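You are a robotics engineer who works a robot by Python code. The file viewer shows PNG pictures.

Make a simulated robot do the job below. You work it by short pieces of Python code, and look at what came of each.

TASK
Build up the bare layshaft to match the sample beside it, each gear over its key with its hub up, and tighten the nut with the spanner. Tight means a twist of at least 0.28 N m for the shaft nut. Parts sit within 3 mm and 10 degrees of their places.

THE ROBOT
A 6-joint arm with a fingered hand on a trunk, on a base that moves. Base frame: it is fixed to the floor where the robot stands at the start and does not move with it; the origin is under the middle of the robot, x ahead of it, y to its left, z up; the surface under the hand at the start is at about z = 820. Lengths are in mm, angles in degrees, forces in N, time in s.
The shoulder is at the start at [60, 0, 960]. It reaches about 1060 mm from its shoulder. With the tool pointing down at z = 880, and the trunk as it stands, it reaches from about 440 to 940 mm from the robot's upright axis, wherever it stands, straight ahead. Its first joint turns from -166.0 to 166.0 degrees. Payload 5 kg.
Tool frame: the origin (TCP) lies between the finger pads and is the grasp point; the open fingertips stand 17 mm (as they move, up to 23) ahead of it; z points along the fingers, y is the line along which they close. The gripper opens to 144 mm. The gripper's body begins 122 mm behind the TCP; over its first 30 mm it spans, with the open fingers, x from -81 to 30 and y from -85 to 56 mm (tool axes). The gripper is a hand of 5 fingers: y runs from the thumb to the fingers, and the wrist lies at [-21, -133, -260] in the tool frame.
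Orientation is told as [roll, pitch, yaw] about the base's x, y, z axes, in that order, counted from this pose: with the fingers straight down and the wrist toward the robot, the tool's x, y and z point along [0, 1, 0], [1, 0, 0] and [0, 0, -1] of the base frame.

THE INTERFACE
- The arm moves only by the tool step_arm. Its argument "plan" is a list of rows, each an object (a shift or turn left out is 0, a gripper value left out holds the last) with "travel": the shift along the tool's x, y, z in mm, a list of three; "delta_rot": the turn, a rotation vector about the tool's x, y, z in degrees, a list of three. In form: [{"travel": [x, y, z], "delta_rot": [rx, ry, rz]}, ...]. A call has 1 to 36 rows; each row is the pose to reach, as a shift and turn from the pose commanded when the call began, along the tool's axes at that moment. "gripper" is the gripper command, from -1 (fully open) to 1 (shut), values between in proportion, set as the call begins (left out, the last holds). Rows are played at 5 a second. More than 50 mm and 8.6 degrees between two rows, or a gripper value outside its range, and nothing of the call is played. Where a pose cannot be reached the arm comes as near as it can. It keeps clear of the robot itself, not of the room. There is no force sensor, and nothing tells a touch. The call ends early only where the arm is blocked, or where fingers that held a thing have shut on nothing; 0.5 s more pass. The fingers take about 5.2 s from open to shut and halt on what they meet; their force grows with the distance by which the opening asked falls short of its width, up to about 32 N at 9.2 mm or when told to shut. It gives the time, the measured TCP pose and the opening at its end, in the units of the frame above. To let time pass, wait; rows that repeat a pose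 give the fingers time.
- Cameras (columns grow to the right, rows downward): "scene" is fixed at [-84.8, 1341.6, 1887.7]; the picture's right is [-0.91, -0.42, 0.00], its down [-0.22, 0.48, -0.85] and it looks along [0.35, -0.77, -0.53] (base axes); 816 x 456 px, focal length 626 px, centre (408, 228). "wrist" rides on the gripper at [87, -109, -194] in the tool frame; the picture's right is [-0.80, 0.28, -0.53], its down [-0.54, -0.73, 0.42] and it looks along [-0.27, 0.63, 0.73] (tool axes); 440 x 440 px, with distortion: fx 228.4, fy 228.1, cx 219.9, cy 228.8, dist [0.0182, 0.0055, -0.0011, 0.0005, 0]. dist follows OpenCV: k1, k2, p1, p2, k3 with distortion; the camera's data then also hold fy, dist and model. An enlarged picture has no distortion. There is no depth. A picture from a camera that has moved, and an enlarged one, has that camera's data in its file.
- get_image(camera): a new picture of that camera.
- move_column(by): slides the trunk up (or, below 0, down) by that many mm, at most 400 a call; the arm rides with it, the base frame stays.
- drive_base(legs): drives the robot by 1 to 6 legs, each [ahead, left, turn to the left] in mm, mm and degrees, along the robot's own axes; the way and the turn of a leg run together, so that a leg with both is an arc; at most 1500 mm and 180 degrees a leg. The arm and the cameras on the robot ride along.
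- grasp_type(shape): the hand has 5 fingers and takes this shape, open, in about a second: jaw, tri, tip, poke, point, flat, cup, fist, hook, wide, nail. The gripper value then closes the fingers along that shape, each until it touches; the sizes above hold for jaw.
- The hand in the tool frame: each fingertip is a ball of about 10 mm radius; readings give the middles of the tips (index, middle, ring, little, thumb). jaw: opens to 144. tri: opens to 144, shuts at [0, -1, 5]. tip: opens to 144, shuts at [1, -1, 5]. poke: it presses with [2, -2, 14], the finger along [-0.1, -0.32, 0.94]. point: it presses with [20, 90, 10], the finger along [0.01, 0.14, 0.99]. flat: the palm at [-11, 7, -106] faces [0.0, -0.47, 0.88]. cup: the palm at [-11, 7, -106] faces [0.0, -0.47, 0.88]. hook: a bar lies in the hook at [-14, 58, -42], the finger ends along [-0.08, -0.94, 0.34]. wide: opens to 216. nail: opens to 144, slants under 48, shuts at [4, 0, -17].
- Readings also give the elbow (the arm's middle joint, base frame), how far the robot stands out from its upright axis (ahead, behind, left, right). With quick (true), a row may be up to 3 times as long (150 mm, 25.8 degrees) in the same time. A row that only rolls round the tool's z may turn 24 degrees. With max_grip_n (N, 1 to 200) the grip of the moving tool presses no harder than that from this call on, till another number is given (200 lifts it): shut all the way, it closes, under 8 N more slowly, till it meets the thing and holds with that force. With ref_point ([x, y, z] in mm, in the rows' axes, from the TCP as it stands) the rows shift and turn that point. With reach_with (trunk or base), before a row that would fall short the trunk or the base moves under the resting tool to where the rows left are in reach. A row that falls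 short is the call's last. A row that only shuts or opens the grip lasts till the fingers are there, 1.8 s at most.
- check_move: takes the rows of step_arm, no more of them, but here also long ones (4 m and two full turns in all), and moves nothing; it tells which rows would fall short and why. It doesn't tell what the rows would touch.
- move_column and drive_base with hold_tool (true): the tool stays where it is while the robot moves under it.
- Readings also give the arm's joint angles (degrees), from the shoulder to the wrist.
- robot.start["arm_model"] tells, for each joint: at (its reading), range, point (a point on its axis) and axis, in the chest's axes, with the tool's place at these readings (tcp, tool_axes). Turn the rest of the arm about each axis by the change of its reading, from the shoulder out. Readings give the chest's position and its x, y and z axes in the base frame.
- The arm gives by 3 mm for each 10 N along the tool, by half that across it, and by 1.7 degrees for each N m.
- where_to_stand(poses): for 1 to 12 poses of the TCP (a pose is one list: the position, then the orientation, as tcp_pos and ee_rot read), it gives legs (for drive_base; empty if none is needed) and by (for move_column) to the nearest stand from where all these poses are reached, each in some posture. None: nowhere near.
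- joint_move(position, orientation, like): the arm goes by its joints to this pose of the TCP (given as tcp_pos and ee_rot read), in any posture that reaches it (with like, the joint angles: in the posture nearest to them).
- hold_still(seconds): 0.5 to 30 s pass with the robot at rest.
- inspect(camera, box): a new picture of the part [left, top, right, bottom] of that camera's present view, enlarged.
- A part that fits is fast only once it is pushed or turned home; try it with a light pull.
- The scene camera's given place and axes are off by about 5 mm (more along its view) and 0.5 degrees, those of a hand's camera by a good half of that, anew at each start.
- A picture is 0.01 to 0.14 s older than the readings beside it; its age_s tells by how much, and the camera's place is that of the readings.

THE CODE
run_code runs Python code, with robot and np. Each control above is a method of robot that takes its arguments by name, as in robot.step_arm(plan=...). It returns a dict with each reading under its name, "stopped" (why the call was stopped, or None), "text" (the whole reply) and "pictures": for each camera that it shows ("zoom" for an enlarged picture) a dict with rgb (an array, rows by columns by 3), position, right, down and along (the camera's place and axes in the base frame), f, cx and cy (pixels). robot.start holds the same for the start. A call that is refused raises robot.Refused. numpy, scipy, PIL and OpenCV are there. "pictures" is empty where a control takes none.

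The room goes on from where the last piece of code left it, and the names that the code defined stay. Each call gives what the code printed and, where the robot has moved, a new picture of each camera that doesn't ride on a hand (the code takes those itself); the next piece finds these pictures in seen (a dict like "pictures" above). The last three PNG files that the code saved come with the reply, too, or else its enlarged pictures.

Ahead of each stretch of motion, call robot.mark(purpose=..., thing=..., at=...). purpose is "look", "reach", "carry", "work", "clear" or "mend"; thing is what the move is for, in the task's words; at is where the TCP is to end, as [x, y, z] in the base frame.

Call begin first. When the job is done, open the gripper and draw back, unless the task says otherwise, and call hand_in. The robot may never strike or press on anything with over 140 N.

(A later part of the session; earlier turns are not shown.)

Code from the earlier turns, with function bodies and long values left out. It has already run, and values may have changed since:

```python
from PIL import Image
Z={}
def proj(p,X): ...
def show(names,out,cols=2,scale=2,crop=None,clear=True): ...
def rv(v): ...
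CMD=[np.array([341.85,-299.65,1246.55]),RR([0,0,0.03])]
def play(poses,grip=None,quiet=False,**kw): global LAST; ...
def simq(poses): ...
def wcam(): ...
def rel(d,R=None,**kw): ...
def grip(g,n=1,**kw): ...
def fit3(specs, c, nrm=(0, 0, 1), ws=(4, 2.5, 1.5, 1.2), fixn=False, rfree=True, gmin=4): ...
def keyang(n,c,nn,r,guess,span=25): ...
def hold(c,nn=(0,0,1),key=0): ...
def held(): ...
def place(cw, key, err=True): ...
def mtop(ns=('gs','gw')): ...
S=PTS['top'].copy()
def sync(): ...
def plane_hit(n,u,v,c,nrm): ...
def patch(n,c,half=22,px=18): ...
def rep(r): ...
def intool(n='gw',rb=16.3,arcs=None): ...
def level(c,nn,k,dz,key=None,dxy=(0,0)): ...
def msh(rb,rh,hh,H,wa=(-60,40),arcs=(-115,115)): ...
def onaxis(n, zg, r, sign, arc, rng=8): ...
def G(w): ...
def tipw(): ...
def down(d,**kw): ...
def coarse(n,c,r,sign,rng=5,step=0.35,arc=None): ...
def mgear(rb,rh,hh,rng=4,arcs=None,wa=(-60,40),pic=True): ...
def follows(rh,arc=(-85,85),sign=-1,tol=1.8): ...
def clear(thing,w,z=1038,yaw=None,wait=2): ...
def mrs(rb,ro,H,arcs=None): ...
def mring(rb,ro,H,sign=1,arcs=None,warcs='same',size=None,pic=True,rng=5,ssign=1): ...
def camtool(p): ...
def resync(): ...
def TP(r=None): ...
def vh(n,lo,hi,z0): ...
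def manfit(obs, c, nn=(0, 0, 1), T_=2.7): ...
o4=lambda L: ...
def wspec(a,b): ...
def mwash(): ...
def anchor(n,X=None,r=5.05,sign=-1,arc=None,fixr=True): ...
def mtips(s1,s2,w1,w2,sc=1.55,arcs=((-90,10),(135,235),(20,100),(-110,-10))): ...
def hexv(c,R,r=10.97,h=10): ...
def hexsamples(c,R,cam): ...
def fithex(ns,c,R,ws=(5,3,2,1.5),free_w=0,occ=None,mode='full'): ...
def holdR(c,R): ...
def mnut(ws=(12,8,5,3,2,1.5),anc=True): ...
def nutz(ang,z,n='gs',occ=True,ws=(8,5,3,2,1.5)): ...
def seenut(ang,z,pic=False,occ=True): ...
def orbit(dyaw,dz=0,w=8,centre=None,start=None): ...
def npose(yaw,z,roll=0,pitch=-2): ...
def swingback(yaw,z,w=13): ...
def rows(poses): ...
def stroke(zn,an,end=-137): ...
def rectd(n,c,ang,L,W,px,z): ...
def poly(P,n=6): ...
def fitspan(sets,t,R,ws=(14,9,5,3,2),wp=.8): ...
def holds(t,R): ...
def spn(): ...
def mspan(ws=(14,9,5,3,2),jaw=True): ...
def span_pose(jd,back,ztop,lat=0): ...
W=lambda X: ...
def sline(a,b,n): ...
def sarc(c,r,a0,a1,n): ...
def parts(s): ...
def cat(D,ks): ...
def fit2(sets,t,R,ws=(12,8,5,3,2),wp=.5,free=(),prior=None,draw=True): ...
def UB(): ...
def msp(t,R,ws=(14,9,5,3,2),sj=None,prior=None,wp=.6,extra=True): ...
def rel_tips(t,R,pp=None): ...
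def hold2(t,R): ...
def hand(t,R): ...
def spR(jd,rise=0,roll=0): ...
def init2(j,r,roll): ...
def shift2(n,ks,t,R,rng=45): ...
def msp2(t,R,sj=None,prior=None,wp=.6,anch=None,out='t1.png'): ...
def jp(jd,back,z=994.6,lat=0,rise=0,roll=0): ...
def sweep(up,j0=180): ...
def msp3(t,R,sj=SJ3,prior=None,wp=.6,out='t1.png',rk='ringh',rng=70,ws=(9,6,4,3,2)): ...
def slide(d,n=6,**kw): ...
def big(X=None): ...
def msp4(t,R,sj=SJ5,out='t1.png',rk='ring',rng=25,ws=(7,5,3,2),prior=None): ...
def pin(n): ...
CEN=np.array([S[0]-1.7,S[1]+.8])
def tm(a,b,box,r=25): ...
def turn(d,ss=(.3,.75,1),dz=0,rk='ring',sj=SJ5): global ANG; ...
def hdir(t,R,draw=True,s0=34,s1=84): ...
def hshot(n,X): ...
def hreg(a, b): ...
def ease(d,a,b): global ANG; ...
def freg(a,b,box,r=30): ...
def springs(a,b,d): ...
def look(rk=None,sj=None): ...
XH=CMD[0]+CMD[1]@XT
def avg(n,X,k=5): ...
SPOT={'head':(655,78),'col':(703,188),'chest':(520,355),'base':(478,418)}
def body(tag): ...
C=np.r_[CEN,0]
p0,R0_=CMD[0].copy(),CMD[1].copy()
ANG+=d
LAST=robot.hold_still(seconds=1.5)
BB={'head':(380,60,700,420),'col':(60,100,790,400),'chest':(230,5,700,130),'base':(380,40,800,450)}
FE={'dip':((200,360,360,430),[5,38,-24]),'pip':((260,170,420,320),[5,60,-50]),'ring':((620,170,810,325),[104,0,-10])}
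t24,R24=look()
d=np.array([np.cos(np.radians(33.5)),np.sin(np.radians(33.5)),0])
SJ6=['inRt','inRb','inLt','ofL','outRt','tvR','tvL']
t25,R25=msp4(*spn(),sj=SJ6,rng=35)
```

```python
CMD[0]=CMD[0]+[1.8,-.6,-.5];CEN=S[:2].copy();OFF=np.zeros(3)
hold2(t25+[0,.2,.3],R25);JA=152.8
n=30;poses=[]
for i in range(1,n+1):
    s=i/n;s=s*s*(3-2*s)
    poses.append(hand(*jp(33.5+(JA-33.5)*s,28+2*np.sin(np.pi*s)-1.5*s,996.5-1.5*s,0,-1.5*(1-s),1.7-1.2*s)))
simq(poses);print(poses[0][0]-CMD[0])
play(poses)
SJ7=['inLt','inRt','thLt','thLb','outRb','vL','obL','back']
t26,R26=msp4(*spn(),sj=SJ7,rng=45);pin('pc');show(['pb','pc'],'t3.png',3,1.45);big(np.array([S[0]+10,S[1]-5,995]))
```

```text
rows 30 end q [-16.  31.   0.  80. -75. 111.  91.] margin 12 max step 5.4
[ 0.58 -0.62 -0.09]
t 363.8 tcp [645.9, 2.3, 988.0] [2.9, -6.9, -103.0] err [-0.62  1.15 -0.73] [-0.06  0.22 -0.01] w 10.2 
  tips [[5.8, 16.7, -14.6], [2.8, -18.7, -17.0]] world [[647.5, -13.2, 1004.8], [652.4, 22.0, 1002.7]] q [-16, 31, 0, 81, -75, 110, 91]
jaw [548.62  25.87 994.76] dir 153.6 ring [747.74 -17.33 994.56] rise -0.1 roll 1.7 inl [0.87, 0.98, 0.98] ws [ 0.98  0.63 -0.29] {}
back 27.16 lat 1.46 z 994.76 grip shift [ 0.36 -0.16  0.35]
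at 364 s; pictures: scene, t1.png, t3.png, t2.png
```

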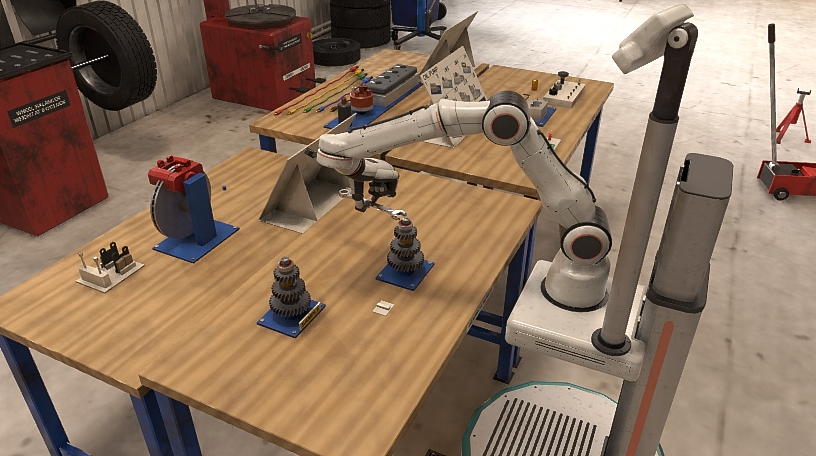

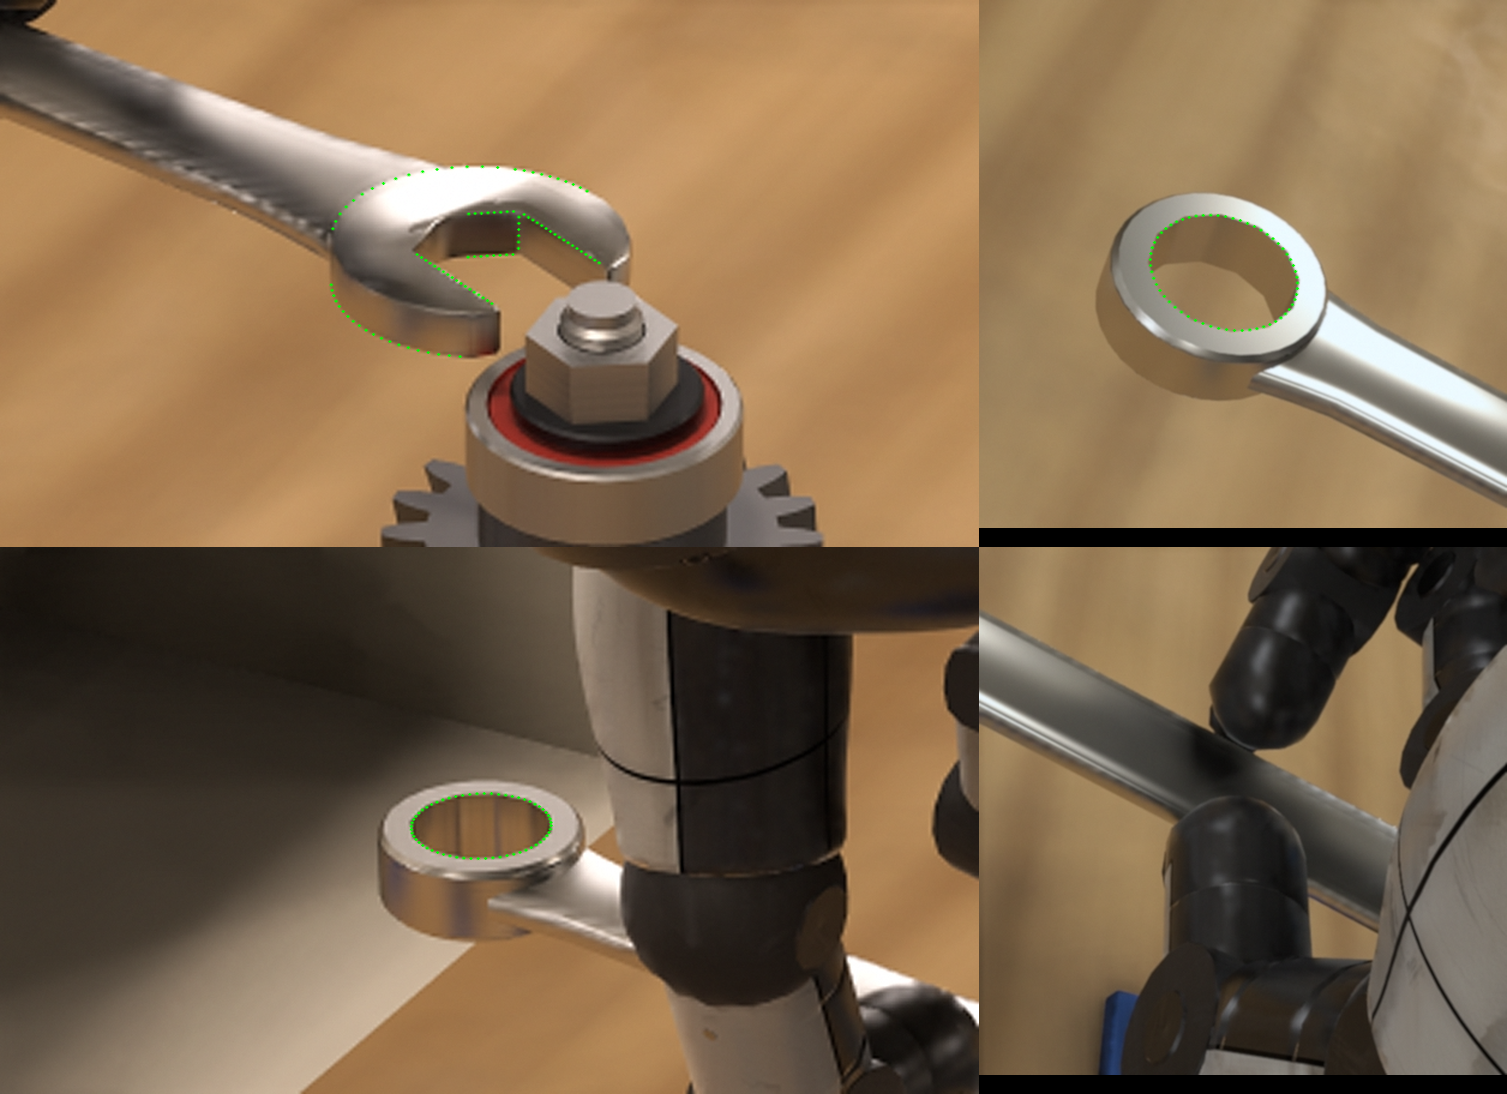

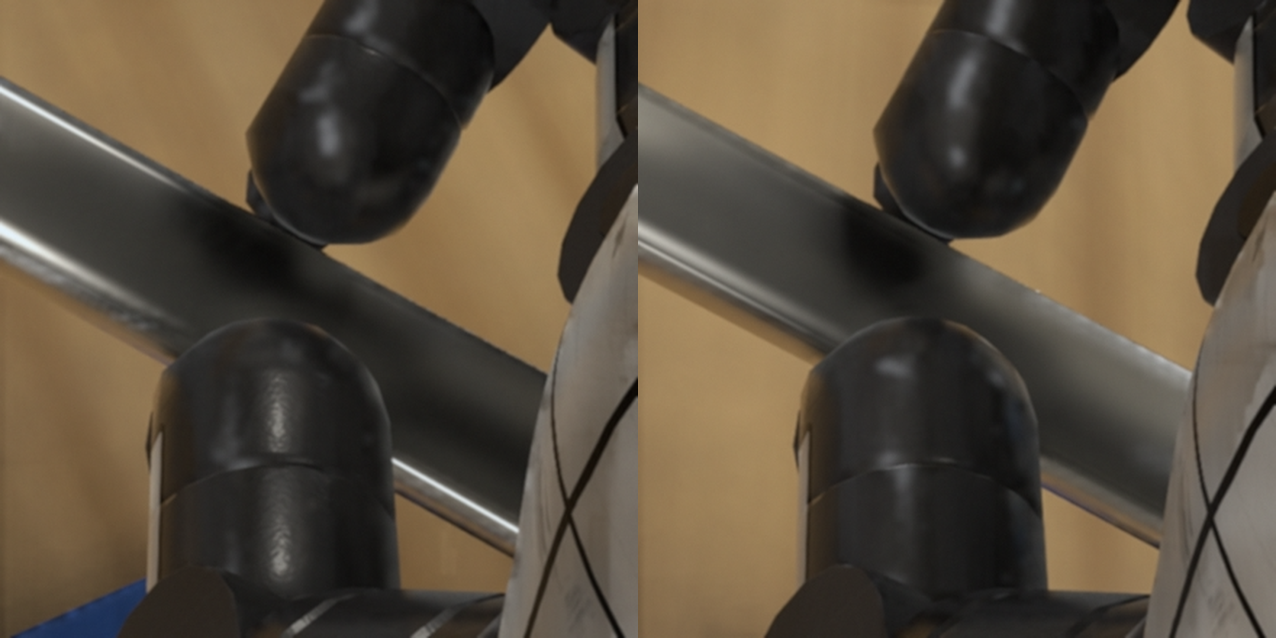

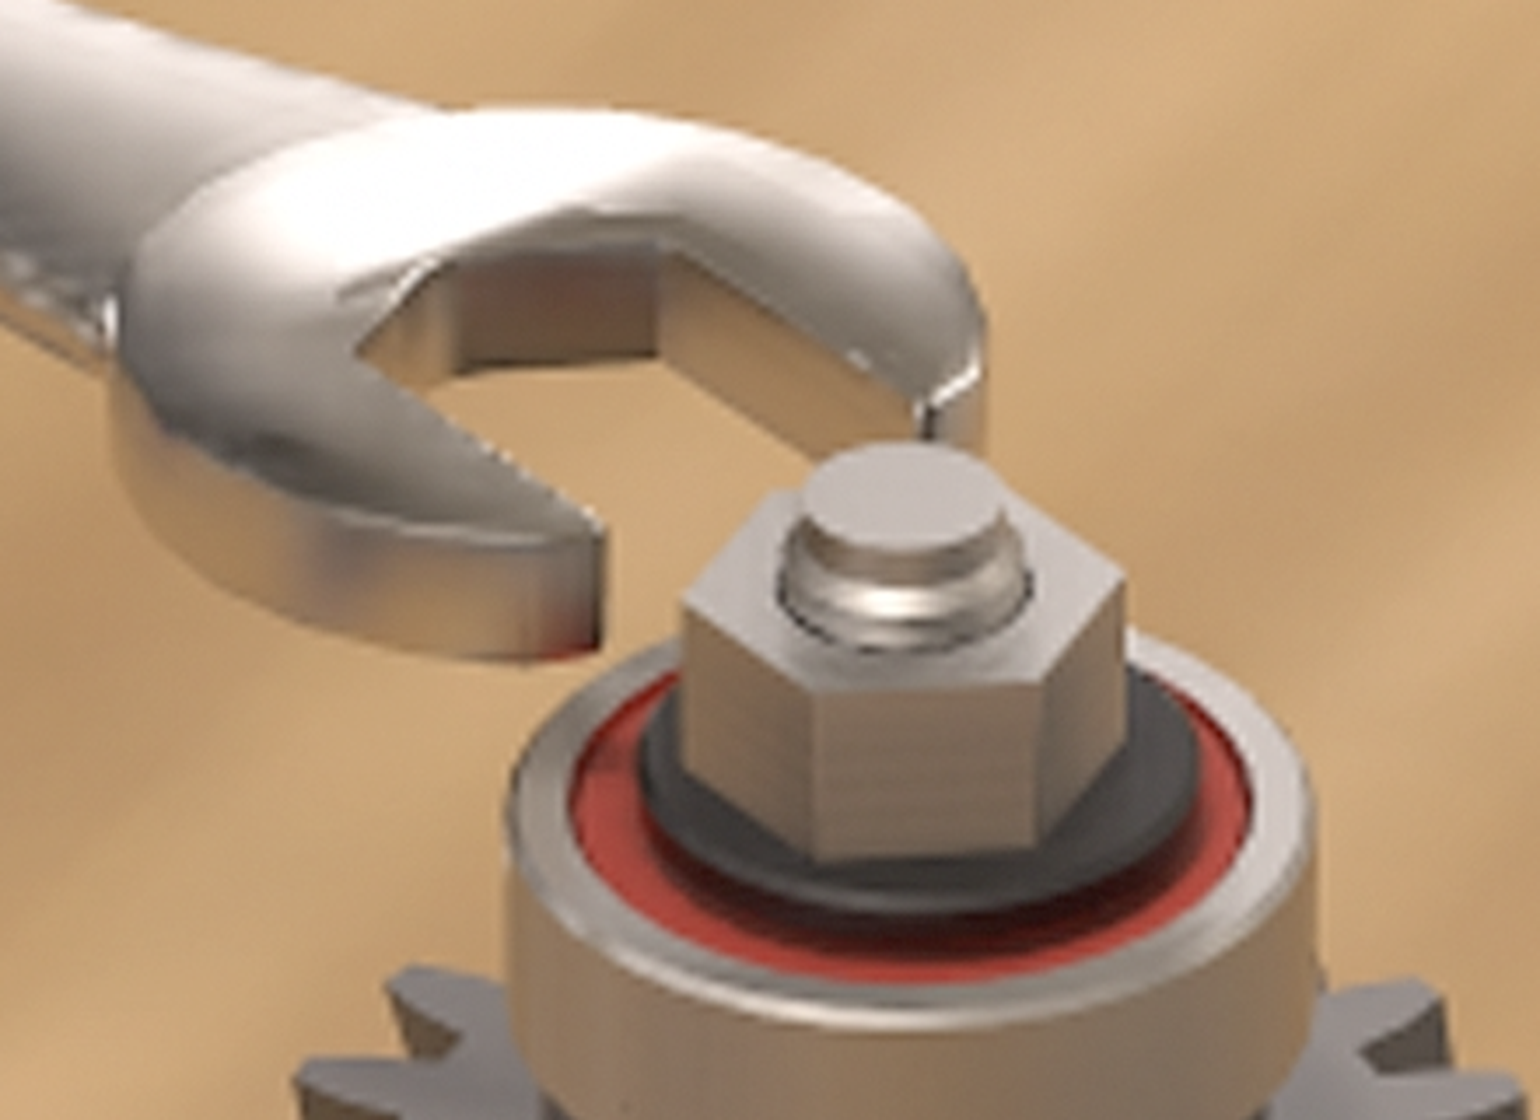

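```python
JA=152.3;DJ=np.array([np.cos(np.radians(JA)),np.sin(np.radians(JA)),0]);NJ=np.cross([0,0,1],DJ)
def rel2(t,R): print('back %.2f tip lat %.2f z %.2f'%(-(t-S)@DJ,(t+R@[13.5,0,0]-S)@NJ,t[2]))
hold2(t26,R26);rel2(t26,R26)
slide(-1.45*NJ+6.2*DJ,7)
t27,R27=msp4(*spn(),sj=SJ7,rng=25);rel2(t27,R27);big(np.array([S[0]+5,S[1]-2,995]))
```

```text
back 27.19 tip lat 1.17 z 994.76
t 365.7 tcp [642.1, 7.3, 988.8] [2.9, -6.9, -103.0] err [0.4  1.99 0.07] [-0.06  0.22 -0.01] w 10.1 
  tips [[5.6, 14.1, -15.3], [1.8, -17.5, -17.3]] world [[644.1, -5.6, 1005.9], [647.4, 26.1, 1003.9]] q [-16, 30, 0, 81, -74, 111, 92]
jaw [543.8   28.25 996.44] dir 154.2 ring [743.39 -12.68 994.54] rise -0.5 roll 1.6 inl [0.88, 1.0, 1.0] ws [ 0.03  0.37 -0.52] {}
back 21.77 lat 1.71 z 996.44 grip shift [ 0.41  0.67 -0.73]
back 21.82 tip lat 1.44 z 996.44
at 366 s; pictures: scene, t1.png, t2.png
```

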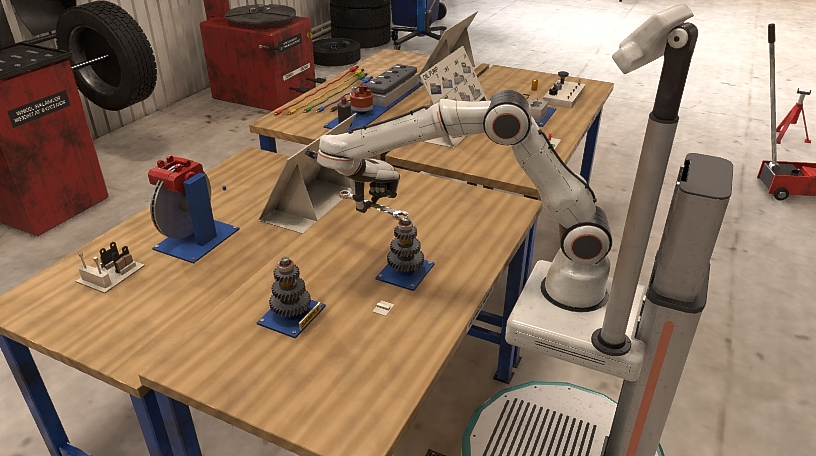

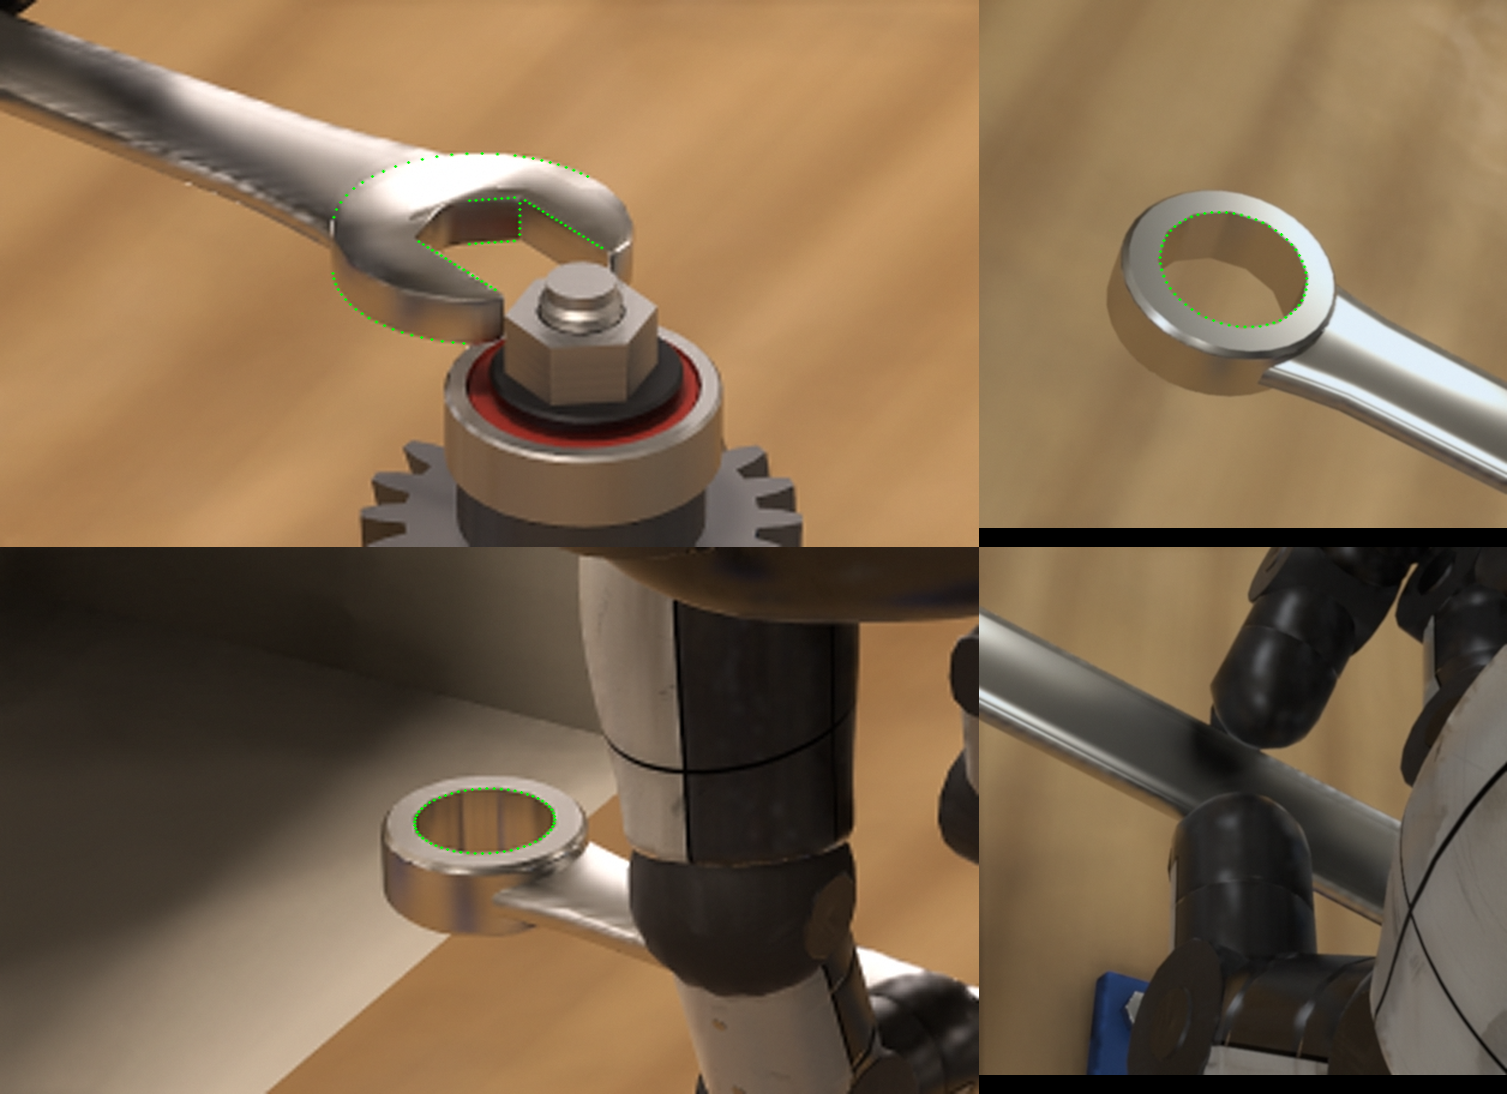

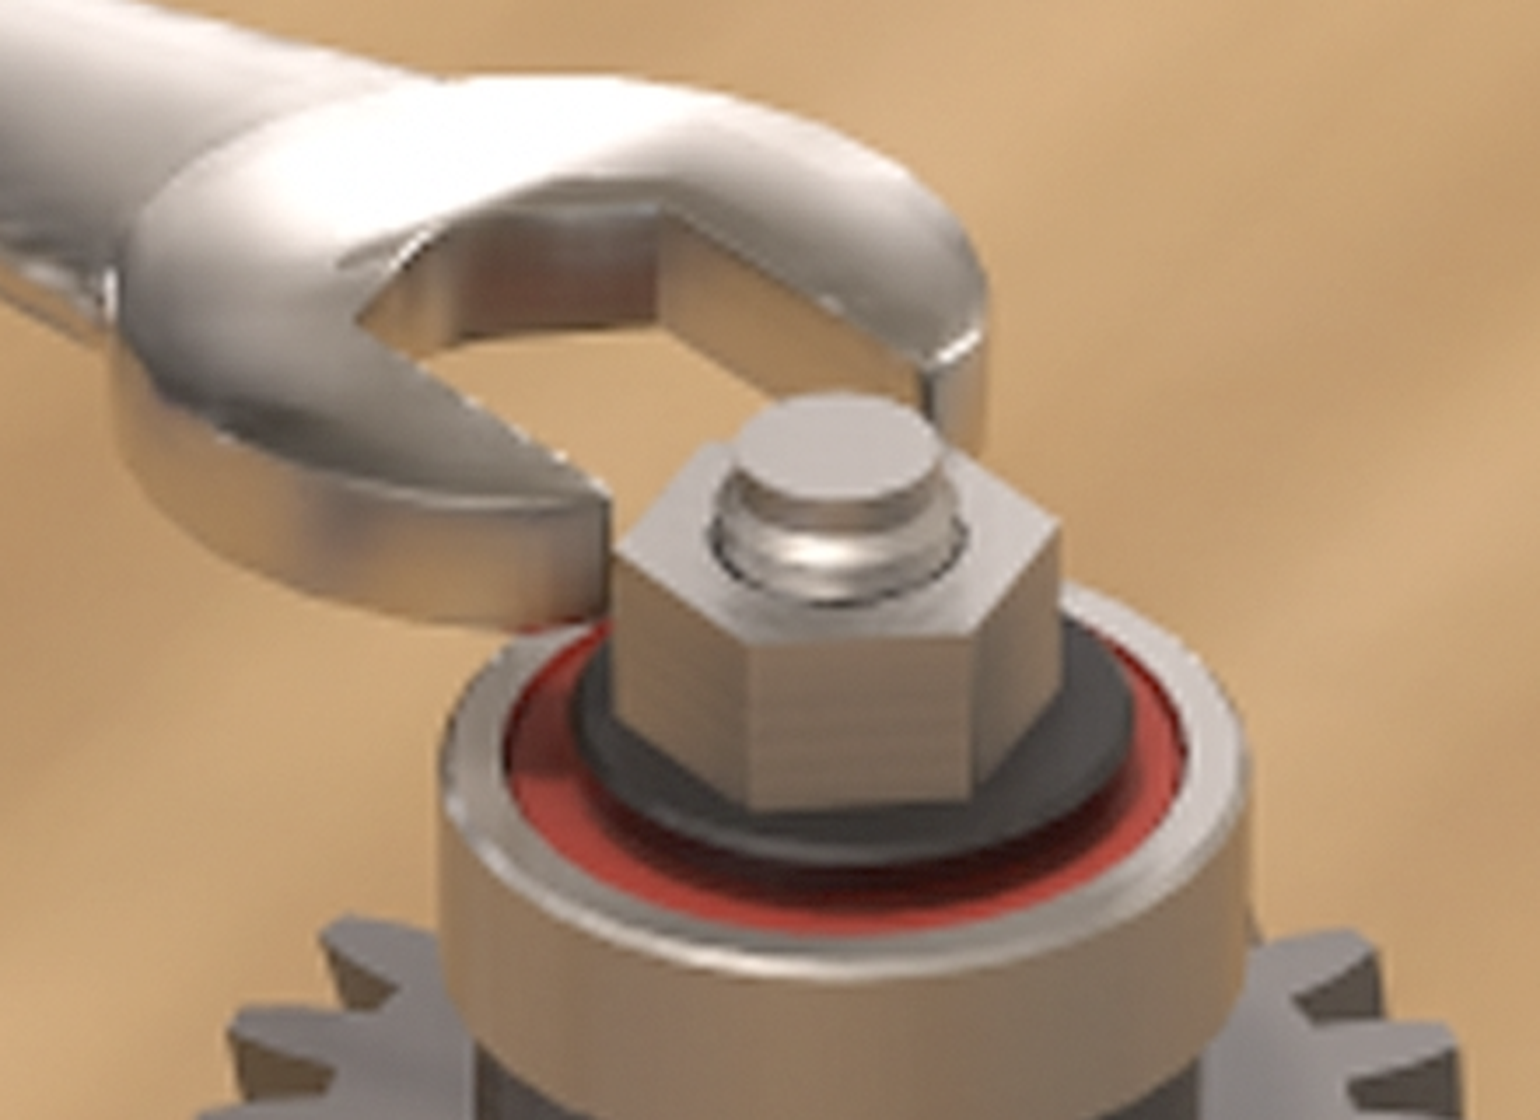

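```python
hold2(t27,R27)
slide(-1.8*NJ+1.8*DJ+[0,0,-1.2],5)
t28,R28=msp4(*spn(),sj=SJ7,rng=25);rel2(t28,R28);big(np.array([S[0]+5,S[1]-2,995]));pin('pc');show(['pb','pc'],'t3.png',3,1.45)
```

```text
t 366.8 tcp [640.3, 8.4, 987.9] [3.0, -6.8, -102.8] err [-0.64  0.66  0.37] [0.02 0.1  0.2 ] w 9.7 
  tips [[4.5, 15.4, -14.9], [1.8, -17.5, -17.3]] world [[640.9, -5.6, 1004.7], [645.5, 27.2, 1003.1]] q [-17, 30, 0, 82, -74, 110, 92]
jaw [541.78  30.73 996.23] dir 154.0 ring [741.2  -10.89 992.26] rise -1.1 roll 1.7 inl [0.84, 1.0, 0.98] ws [-0.38  0.86 -1.02] {}
back 18.87 lat 0.29 z 996.23 grip shift [-1.25  0.59  0.04]
back 18.88 tip lat 0.14 z 996.23
at 367 s; pictures: scene, t1.png, t2.png, t3.png
```

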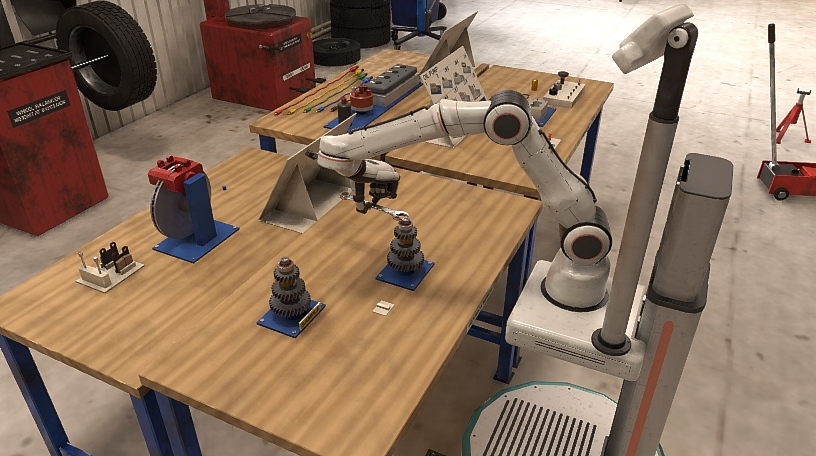

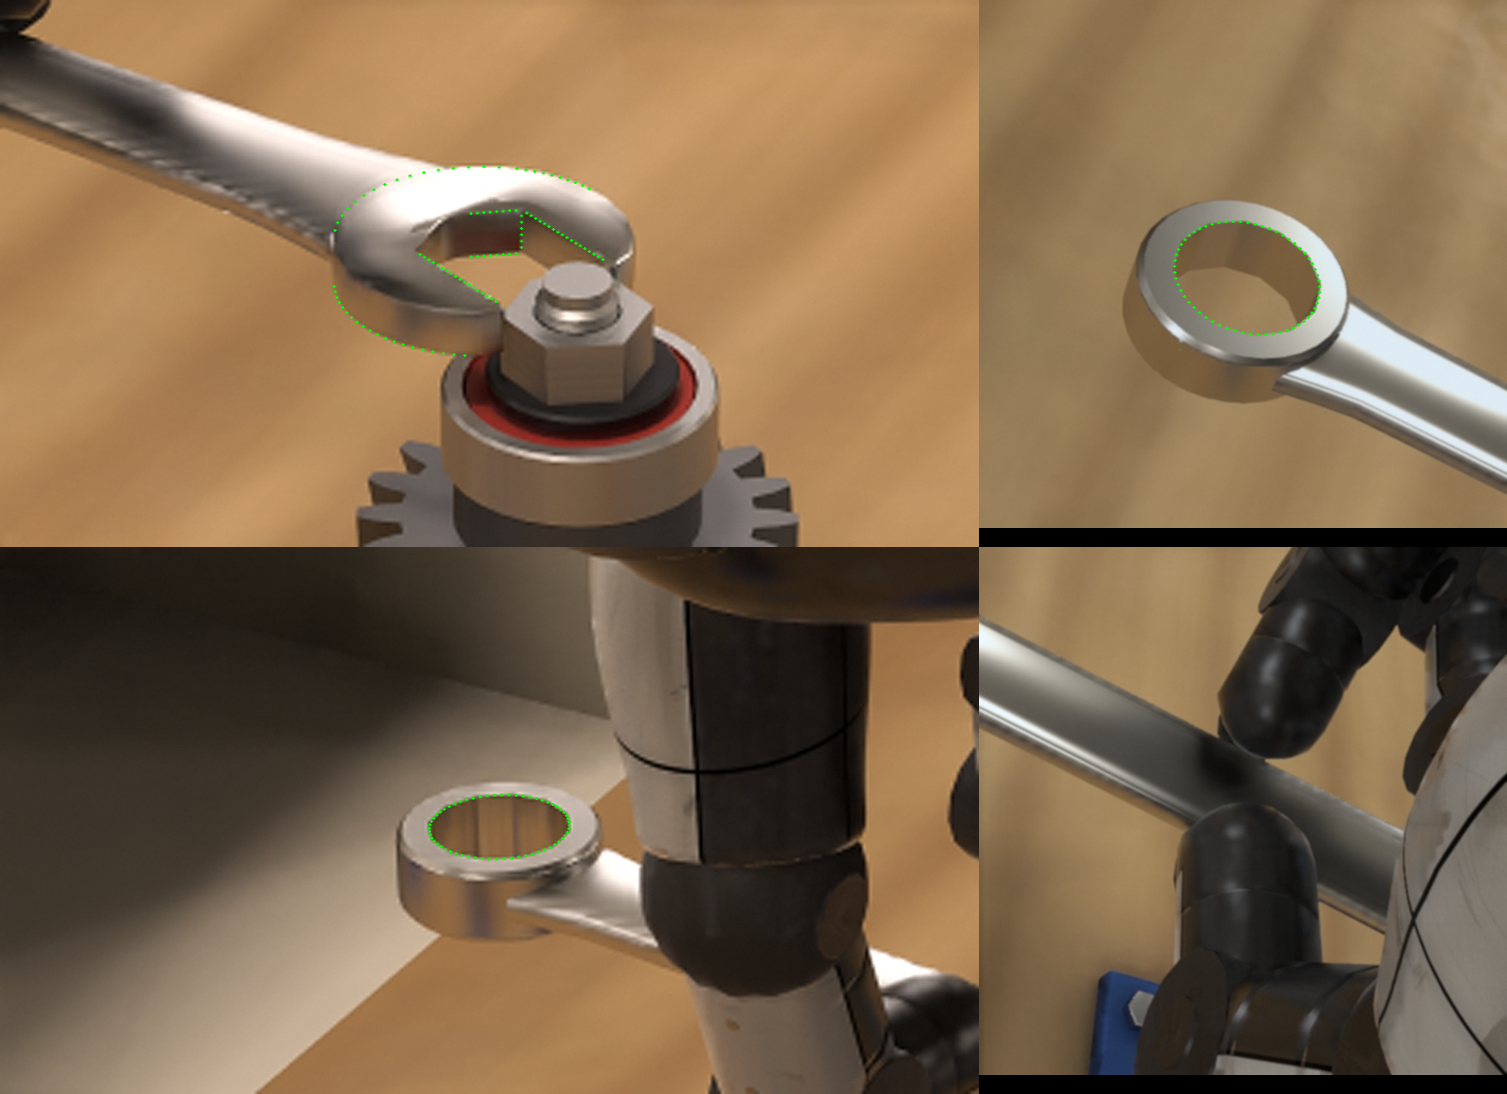

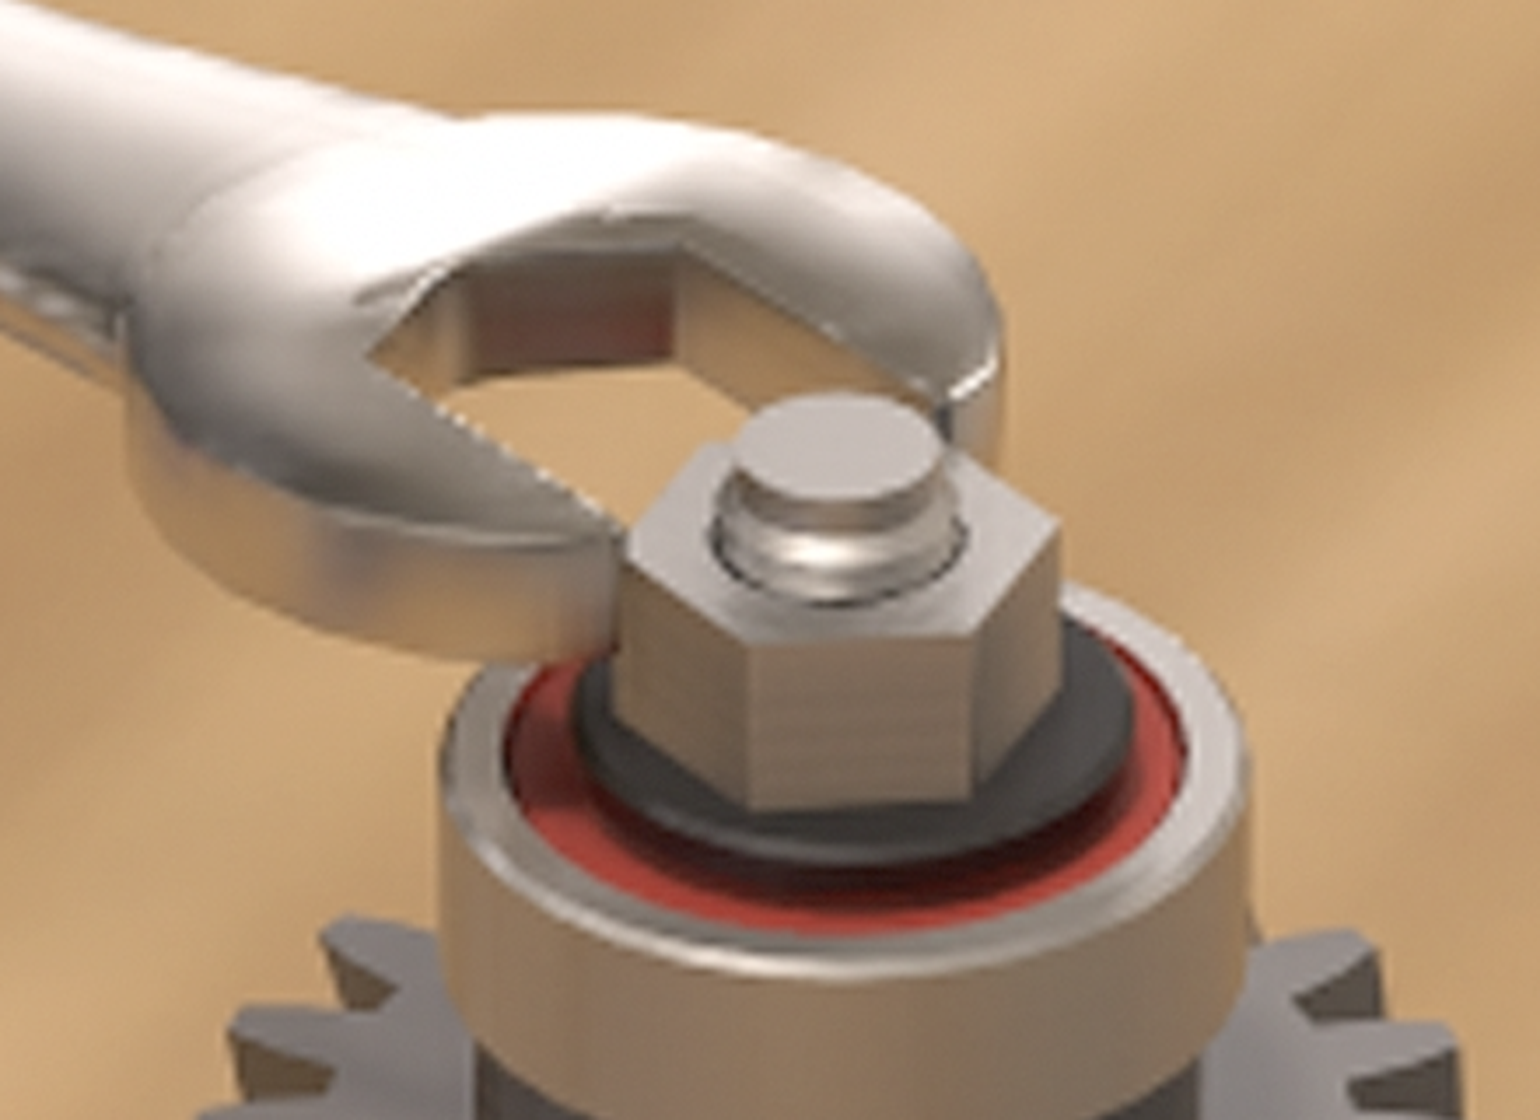

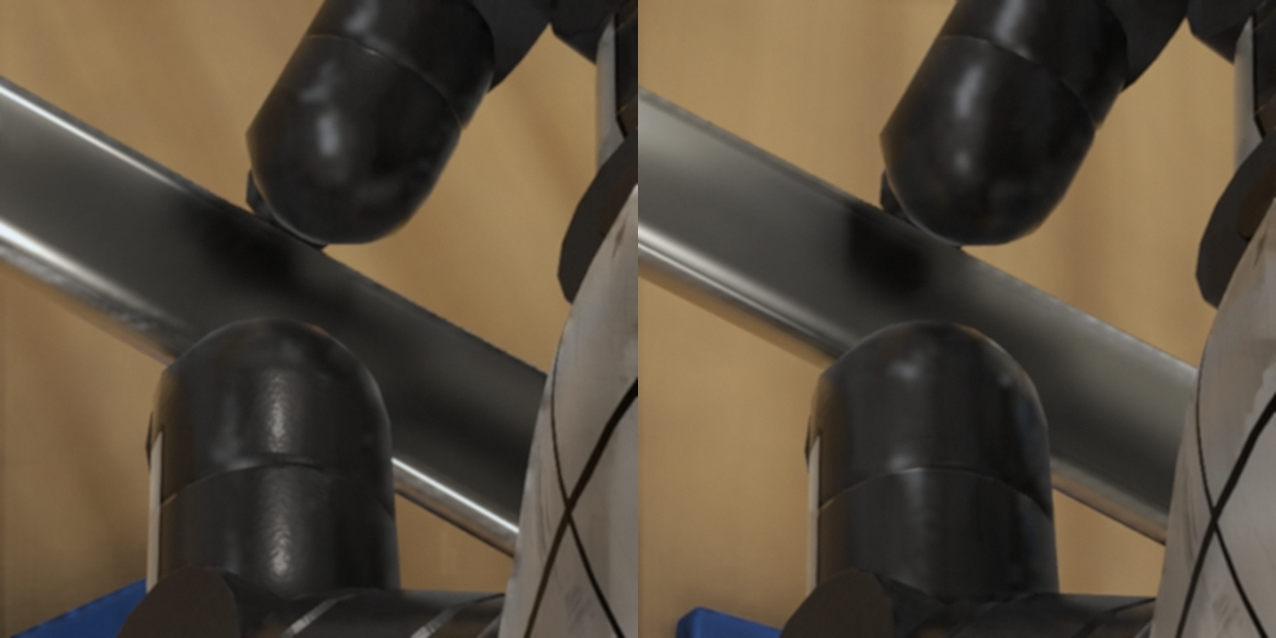

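```python
hold2(t28,R28)
slide(-.3*NJ+2.5*DJ+[0,0,-.3],4)
t29,R29=msp4(*spn(),sj=SJ7,rng=25);rel2(t29,R29);big(np.array([S[0]+5,S[1]-2,995]))
```

```text
t 367.8 tcp [639.9, 8.3, 987.1] [3.0, -6.8, -102.7] err [ 1.03 -0.87 -0.13] [0.02 0.1  0.3 ] w 9.6 
  tips [[4.8, 15.8, -15.5], [2.6, -18.5, -16.9]] world [[640.7, -6.1, 1004.6], [646.1, 27.8, 1001.8]] q [-17, 30, 0, 82, -74, 110, 92]
jaw [539.83  32.02 996.06] dir 154.4 ring [739.53  -8.17 991.44] rise -1.3 roll 1.6 inl [0.78, 1.0, 1.0] ws [-0.14  0.66 -0.48] {}
back 16.55 lat 0.11 z 996.06 grip shift [ 0.12 -0.64  0.13]
back 16.55 tip lat 0.00 z 996.06
at 368 s; pictures: scene, t1.png, t2.png
```

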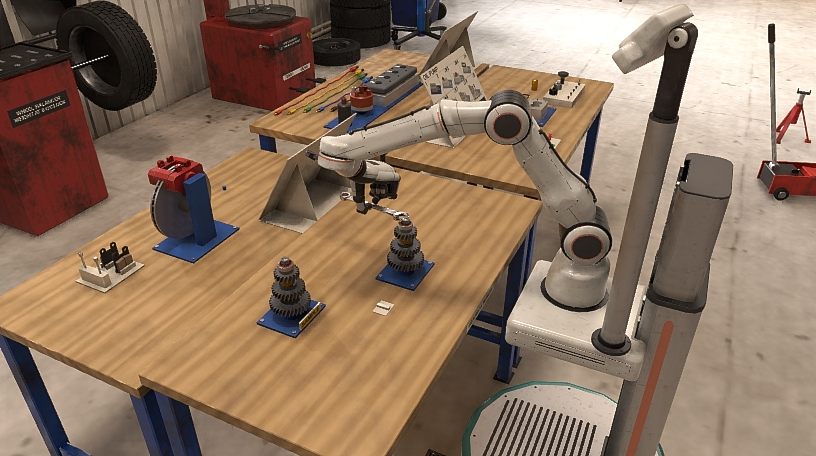

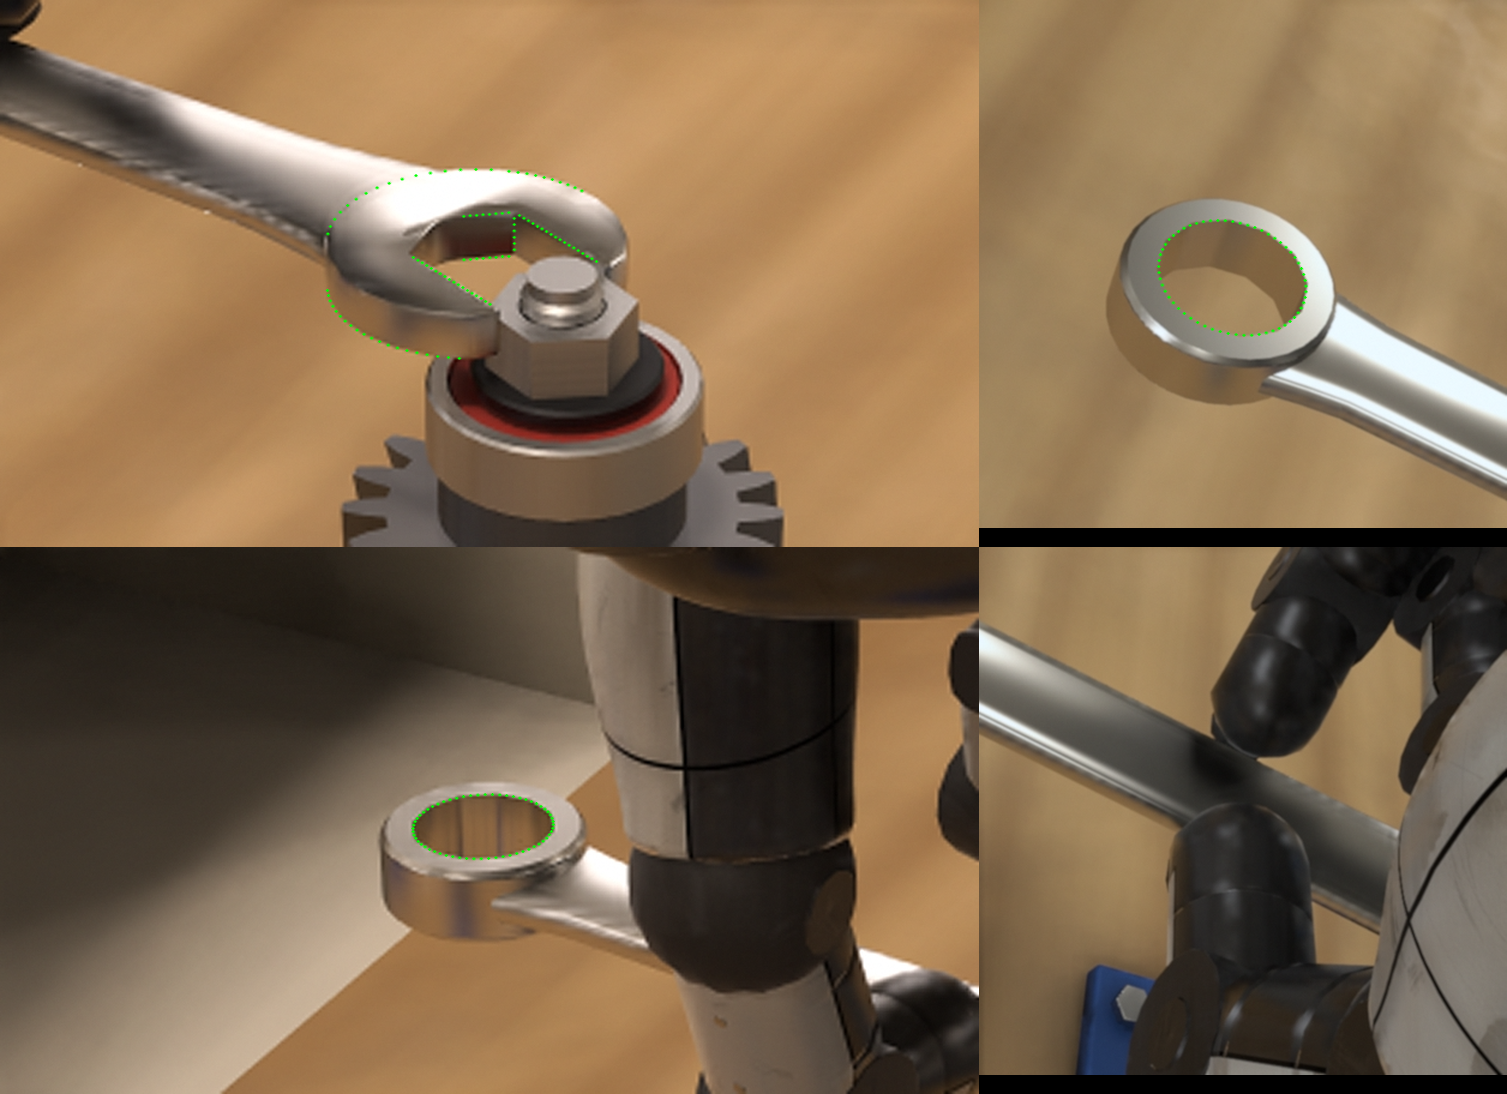

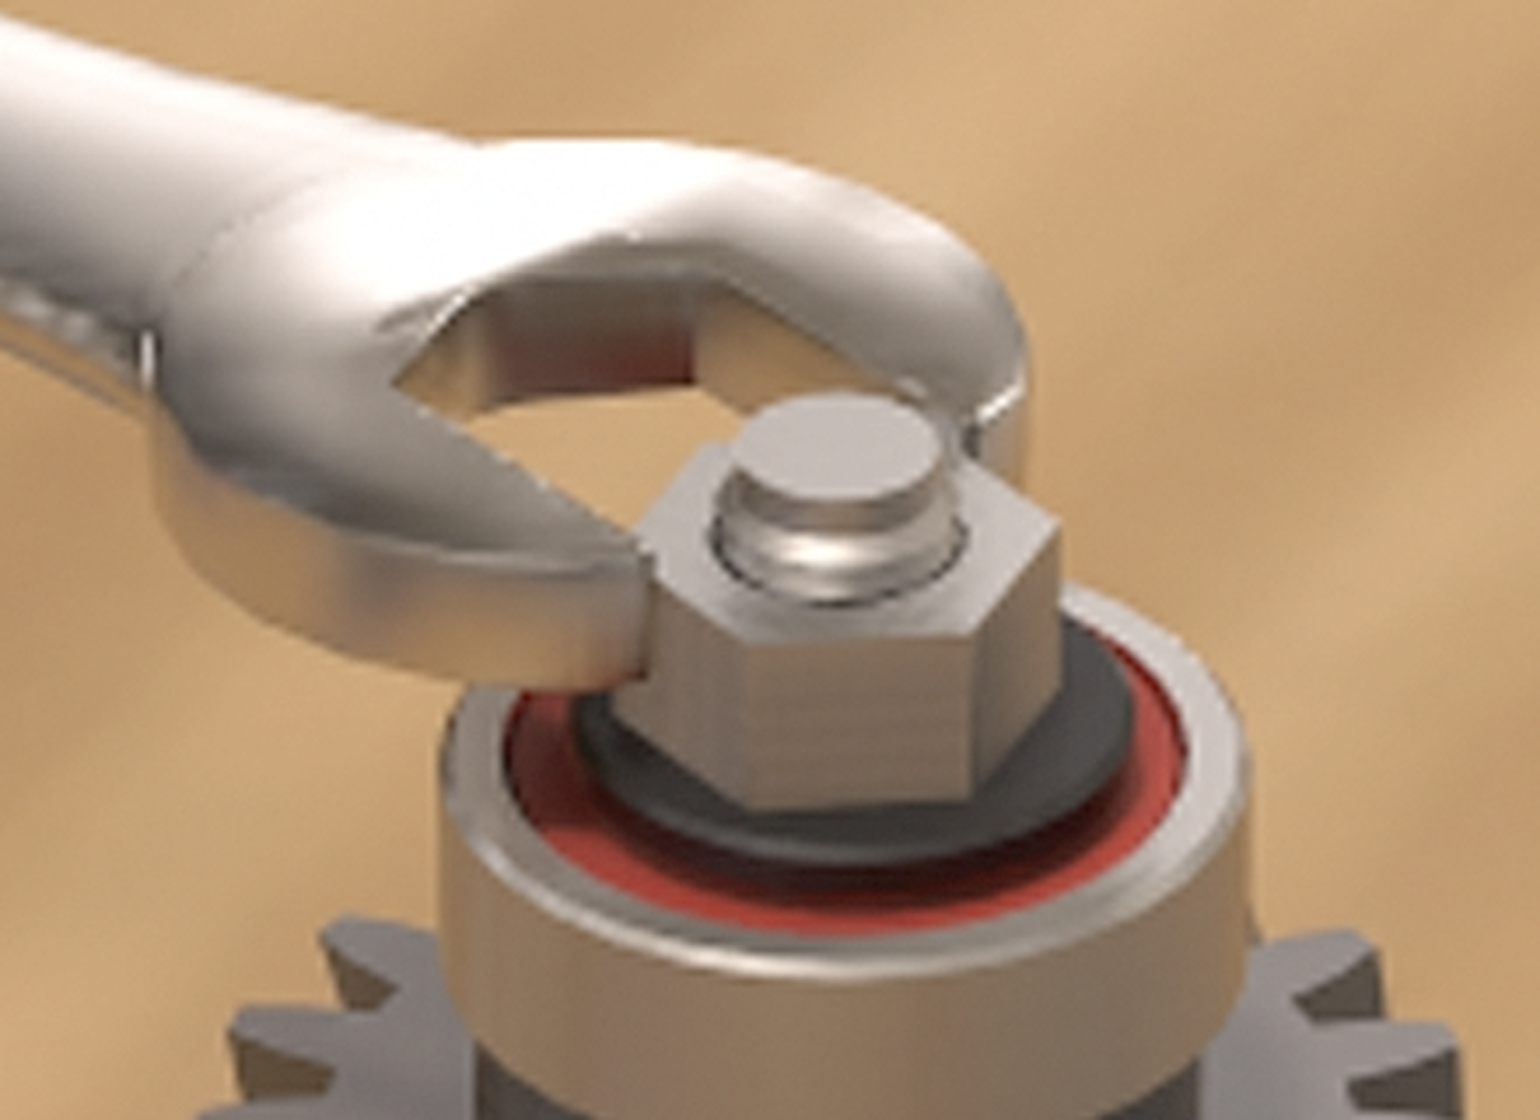

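```python
hold2(t29,R29);n=11;poses=[]
for i in range(1,n+1):
    s=i/n;a=min(1,s/.6);s=s*s*(3-2*s);a=a*a*(3-2*a)
    R_=spR(154.4+(152.0-154.4)*a,-1.3+1.1*s,1.6-1.2*a);tip=np.array([S[0],S[1],996.3-1.0*s])+DJ*(13.5-16.55+15.3*s)
    poses.append(hand(tip-R_@[13.5,0,0],R_))
play(poses)
SJ8=['inRt','thLt','outRb','obL','back']
t30,R30=msp4(*spn(),sj=SJ8,rng=25);rel2(t30,R30);big()
```

```text
t 370.2 tcp [623.8, 12.2, 989.2] [4.0, -7.8, -105.3] err [-0.32  0.76  0.78] [0.27 0.18 0.24] w 9.8 
  tips [[4.8, 15.8, -15.5], [3.3, -17.9, -16.9]] world [[623.8, -1.8, 1007.0], [631.1, 31.0, 1003.7]] q [-18, 29, 0, 84, -75, 112, 95]
jaw [527.02  38.49 993.23] dir 152.1 ring [724.9   -9.86 997.72] rise 1.3 roll 0.6 inl [0.83, 1.0, 0.98] ws [-0.47  0.02 -0.51] {}
back 2.20 lat -0.28 z 993.23 grip shift [ 1.01 -0.18 -0.56]
back 2.20 tip lat -0.32 z 993.23
at 370 s; pictures: scene, t1.png, t2.png
```

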